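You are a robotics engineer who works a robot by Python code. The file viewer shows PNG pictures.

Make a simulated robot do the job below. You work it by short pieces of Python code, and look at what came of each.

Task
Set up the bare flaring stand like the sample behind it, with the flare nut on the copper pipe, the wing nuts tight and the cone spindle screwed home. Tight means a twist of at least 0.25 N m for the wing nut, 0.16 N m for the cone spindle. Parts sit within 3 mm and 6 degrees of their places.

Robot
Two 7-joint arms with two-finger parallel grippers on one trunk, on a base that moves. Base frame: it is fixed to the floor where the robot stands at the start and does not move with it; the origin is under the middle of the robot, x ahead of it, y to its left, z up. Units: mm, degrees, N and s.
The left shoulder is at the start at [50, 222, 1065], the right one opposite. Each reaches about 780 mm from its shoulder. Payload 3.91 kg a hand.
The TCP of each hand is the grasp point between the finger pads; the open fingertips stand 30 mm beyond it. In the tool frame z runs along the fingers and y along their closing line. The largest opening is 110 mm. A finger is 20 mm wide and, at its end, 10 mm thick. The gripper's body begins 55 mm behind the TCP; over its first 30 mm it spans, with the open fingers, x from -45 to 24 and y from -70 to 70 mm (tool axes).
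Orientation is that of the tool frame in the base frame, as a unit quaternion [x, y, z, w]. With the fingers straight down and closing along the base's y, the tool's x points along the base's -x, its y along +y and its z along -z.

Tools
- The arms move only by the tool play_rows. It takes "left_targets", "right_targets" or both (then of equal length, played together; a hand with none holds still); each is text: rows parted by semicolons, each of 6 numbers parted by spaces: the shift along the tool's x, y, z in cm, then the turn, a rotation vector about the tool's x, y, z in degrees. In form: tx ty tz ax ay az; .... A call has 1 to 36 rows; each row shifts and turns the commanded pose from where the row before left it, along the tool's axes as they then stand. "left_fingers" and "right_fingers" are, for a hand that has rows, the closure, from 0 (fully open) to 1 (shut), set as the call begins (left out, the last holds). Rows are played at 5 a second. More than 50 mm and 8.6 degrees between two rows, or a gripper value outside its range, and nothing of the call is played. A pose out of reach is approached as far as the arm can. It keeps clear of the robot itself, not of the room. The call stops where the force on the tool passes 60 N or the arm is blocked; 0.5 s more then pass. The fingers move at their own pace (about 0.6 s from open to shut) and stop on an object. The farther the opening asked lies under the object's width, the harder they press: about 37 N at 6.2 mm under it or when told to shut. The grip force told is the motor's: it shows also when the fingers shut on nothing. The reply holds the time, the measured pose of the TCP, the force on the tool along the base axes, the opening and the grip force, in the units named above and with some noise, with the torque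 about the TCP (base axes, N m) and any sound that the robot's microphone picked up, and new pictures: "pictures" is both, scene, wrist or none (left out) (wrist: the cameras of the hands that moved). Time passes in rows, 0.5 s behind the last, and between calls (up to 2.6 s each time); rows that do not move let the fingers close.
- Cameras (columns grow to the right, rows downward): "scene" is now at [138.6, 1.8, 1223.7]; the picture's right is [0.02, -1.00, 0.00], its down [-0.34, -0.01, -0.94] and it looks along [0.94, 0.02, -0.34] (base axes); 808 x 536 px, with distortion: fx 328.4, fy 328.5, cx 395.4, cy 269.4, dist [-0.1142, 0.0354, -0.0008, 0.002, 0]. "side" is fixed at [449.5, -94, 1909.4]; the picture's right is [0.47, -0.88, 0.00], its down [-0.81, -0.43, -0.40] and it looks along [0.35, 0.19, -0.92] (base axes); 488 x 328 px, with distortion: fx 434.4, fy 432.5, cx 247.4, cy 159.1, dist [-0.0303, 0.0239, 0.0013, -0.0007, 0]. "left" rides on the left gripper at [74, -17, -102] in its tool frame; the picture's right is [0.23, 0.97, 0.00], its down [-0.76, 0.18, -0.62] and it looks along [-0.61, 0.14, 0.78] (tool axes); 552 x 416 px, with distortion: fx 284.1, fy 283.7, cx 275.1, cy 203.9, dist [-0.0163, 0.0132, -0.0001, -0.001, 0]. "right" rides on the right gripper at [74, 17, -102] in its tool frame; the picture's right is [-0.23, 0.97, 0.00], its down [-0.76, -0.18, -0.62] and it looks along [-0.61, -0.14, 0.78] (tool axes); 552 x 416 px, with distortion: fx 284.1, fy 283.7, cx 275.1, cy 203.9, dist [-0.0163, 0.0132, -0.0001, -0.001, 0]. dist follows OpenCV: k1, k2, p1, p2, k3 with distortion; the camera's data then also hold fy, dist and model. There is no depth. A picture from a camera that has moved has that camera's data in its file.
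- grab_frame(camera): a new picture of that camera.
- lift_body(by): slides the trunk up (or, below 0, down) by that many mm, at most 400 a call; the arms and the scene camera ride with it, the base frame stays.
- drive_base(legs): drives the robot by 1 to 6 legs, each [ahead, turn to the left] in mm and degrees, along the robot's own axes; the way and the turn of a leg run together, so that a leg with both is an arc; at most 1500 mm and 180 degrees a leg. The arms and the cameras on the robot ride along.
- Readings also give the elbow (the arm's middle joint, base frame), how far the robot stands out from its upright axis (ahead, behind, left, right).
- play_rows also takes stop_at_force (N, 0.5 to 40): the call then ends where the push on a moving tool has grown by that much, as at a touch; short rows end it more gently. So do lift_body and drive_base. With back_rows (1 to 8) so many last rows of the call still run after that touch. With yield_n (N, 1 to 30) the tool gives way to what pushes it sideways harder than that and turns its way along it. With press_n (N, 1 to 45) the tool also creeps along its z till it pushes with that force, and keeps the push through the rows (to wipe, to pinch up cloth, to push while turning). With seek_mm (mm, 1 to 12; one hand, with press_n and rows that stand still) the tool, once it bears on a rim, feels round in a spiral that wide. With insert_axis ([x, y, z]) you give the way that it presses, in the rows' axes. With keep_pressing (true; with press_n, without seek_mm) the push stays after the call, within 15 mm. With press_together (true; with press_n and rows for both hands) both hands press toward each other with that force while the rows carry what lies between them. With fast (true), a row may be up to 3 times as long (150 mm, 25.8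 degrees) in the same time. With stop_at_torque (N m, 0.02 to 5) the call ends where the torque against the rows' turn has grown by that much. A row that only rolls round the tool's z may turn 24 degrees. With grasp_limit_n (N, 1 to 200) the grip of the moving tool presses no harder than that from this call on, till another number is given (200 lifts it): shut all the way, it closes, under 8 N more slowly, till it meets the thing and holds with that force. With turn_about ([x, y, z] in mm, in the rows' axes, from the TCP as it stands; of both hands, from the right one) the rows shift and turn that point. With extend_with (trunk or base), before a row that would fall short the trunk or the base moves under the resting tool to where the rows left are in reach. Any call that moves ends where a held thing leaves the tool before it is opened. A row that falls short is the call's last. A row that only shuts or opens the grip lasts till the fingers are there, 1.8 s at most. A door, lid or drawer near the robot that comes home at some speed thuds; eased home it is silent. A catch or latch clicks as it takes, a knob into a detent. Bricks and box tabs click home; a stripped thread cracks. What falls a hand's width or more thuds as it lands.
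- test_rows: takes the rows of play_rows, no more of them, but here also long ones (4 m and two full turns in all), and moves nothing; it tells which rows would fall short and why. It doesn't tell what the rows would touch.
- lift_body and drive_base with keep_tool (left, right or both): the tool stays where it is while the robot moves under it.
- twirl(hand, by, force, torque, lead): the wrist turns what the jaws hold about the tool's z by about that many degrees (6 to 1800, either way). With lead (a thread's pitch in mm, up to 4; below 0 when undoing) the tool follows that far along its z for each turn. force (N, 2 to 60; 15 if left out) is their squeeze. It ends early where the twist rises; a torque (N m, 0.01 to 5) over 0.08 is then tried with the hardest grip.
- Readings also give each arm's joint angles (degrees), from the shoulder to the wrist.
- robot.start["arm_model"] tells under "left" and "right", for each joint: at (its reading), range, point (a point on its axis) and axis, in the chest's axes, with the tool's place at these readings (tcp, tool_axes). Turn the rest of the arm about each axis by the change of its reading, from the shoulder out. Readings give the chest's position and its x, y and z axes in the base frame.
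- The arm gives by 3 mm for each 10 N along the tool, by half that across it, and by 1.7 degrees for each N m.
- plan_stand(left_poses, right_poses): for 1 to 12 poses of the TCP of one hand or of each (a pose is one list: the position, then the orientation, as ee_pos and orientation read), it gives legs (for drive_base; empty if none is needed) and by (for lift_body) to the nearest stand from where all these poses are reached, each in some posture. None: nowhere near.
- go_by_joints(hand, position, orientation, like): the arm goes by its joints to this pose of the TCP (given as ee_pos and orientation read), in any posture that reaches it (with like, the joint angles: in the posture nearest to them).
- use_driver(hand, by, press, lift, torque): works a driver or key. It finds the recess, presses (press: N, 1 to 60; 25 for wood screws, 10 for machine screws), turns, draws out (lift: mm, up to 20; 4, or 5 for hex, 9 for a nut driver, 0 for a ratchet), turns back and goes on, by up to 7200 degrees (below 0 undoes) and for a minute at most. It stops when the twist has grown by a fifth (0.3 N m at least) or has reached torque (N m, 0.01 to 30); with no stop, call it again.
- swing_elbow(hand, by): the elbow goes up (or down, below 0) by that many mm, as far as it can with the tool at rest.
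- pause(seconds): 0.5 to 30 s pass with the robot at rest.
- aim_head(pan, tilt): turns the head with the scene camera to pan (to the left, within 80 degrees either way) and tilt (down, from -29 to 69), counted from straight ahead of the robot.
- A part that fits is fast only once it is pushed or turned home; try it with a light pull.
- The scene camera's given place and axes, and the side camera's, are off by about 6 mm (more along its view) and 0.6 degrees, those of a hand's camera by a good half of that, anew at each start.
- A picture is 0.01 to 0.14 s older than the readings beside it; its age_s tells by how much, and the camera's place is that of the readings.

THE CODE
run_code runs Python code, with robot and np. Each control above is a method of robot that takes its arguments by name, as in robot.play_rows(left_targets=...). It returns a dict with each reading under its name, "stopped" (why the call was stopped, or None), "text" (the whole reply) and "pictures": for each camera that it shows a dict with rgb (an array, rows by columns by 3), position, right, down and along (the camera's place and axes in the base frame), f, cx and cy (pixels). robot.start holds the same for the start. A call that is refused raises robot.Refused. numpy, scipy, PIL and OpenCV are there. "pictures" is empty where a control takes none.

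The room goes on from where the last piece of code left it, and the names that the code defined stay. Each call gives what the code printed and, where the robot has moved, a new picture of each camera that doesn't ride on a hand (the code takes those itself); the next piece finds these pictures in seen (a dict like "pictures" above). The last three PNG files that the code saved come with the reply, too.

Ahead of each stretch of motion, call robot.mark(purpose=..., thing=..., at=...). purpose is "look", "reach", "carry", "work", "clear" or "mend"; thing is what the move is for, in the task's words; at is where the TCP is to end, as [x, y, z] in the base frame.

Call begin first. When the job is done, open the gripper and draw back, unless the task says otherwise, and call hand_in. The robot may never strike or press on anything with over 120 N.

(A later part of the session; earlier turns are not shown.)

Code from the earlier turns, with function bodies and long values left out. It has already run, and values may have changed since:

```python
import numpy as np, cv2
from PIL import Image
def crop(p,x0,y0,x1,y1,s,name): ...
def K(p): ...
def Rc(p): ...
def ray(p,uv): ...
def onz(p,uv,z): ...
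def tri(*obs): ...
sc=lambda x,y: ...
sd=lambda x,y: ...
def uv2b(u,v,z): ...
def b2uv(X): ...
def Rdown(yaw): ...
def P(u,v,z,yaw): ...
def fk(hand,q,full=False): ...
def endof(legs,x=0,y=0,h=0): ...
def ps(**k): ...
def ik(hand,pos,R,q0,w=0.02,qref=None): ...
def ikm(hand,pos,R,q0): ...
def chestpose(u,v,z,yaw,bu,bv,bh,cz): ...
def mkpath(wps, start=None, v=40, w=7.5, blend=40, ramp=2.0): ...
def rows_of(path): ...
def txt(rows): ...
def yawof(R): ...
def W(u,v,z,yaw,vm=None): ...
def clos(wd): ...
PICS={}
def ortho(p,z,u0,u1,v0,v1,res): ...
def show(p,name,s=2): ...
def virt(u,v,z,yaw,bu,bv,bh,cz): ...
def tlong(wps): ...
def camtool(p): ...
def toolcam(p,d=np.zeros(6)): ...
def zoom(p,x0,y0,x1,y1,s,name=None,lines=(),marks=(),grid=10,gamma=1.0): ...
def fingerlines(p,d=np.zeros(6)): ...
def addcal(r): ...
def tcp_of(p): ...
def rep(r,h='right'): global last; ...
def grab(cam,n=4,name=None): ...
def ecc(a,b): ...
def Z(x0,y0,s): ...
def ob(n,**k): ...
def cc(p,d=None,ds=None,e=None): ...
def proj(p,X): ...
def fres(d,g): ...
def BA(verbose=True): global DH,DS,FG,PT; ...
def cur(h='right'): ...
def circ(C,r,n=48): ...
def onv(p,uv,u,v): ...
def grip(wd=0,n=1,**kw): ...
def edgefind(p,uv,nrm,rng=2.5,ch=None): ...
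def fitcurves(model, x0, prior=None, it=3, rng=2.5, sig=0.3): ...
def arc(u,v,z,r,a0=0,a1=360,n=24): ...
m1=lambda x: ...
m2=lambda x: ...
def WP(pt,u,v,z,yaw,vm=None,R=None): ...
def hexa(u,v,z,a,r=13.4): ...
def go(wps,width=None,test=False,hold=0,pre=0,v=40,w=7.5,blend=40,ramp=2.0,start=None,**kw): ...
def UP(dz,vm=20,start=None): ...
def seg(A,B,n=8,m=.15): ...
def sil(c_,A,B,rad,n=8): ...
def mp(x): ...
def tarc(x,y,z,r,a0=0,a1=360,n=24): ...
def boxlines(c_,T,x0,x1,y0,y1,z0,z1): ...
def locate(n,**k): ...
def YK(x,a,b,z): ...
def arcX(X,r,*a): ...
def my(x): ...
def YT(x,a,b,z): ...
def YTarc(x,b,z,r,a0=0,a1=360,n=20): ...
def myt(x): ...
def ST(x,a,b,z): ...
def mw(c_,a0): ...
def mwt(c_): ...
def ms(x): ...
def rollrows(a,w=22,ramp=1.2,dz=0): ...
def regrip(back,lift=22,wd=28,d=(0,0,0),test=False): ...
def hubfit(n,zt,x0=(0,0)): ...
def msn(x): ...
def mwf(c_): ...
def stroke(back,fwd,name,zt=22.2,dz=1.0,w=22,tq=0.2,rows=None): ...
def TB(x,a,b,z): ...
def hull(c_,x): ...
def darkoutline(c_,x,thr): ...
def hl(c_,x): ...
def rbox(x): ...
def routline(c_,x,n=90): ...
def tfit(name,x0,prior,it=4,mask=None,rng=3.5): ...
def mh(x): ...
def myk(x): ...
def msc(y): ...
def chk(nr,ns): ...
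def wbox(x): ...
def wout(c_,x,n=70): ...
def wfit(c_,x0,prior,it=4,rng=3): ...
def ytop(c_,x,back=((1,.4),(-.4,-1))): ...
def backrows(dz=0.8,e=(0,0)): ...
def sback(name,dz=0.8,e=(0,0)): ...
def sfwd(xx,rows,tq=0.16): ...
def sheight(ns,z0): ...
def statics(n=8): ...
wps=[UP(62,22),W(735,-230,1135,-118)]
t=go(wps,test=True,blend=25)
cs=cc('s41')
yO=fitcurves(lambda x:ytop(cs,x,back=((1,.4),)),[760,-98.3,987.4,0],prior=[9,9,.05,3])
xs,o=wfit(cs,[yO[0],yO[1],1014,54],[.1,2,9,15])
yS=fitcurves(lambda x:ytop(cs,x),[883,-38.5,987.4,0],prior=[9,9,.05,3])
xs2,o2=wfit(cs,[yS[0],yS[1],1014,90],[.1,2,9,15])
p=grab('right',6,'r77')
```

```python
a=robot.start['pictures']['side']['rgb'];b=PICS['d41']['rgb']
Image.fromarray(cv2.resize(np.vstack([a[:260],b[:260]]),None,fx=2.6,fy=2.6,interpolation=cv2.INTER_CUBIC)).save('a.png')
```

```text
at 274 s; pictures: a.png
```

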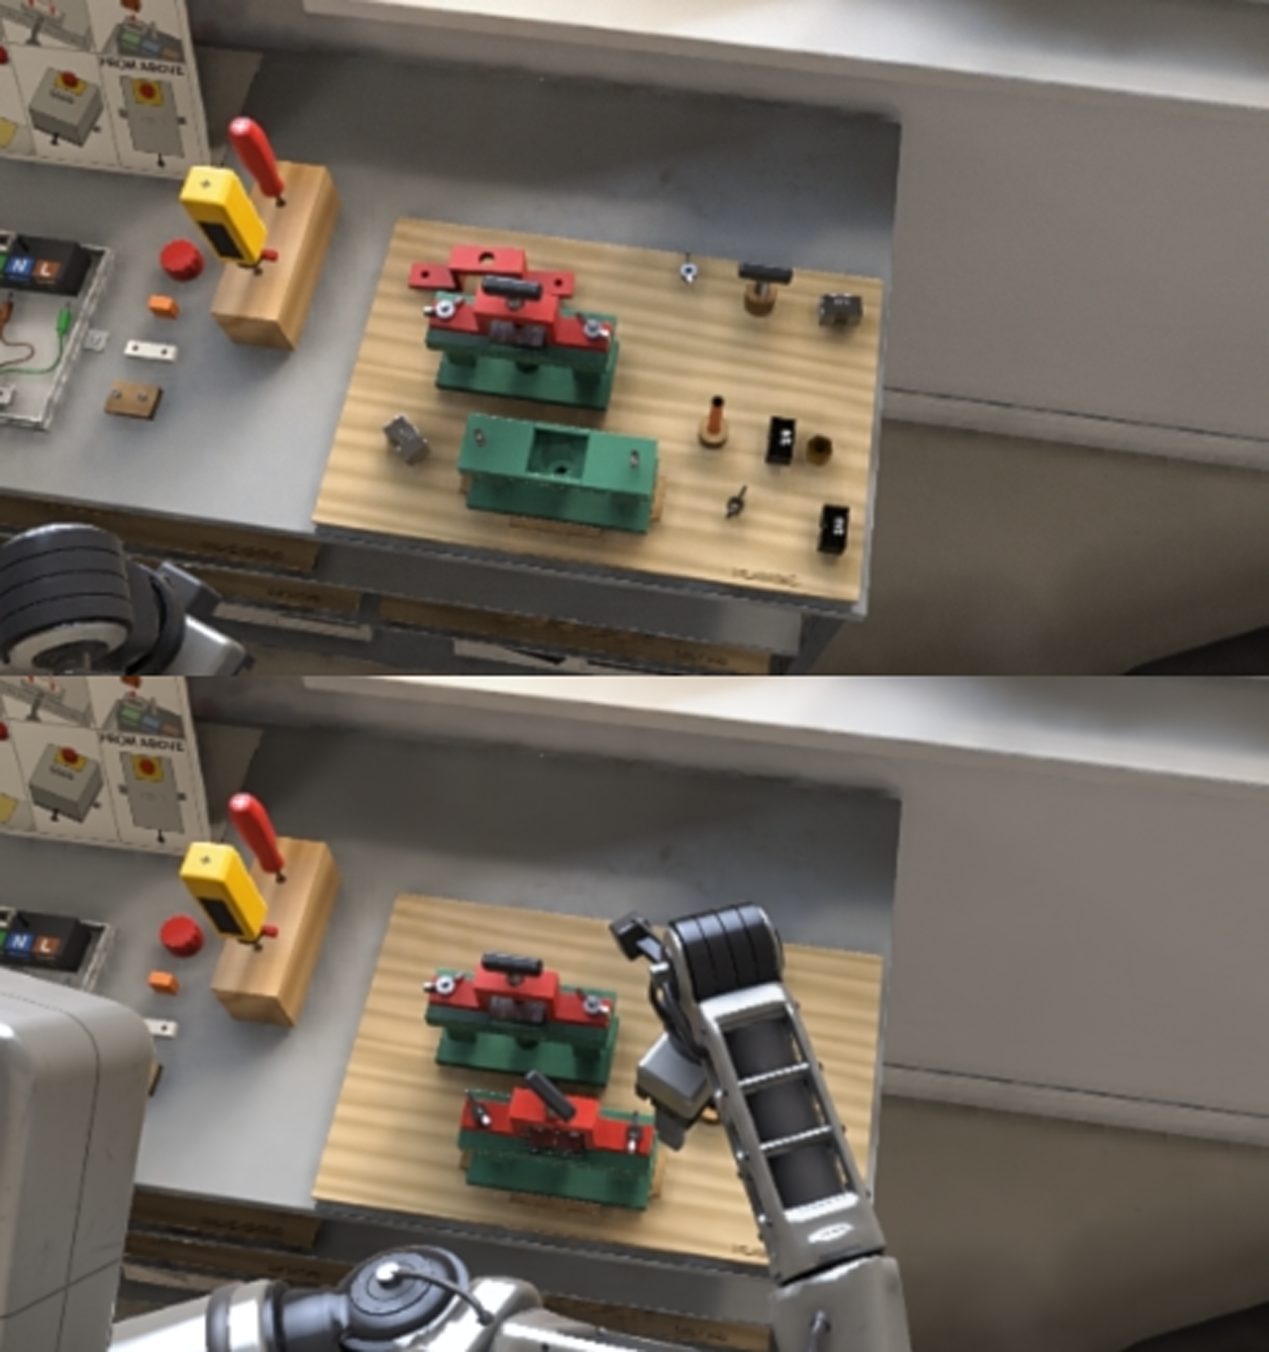

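Request:
hand_in()

```text
Handed in.
```

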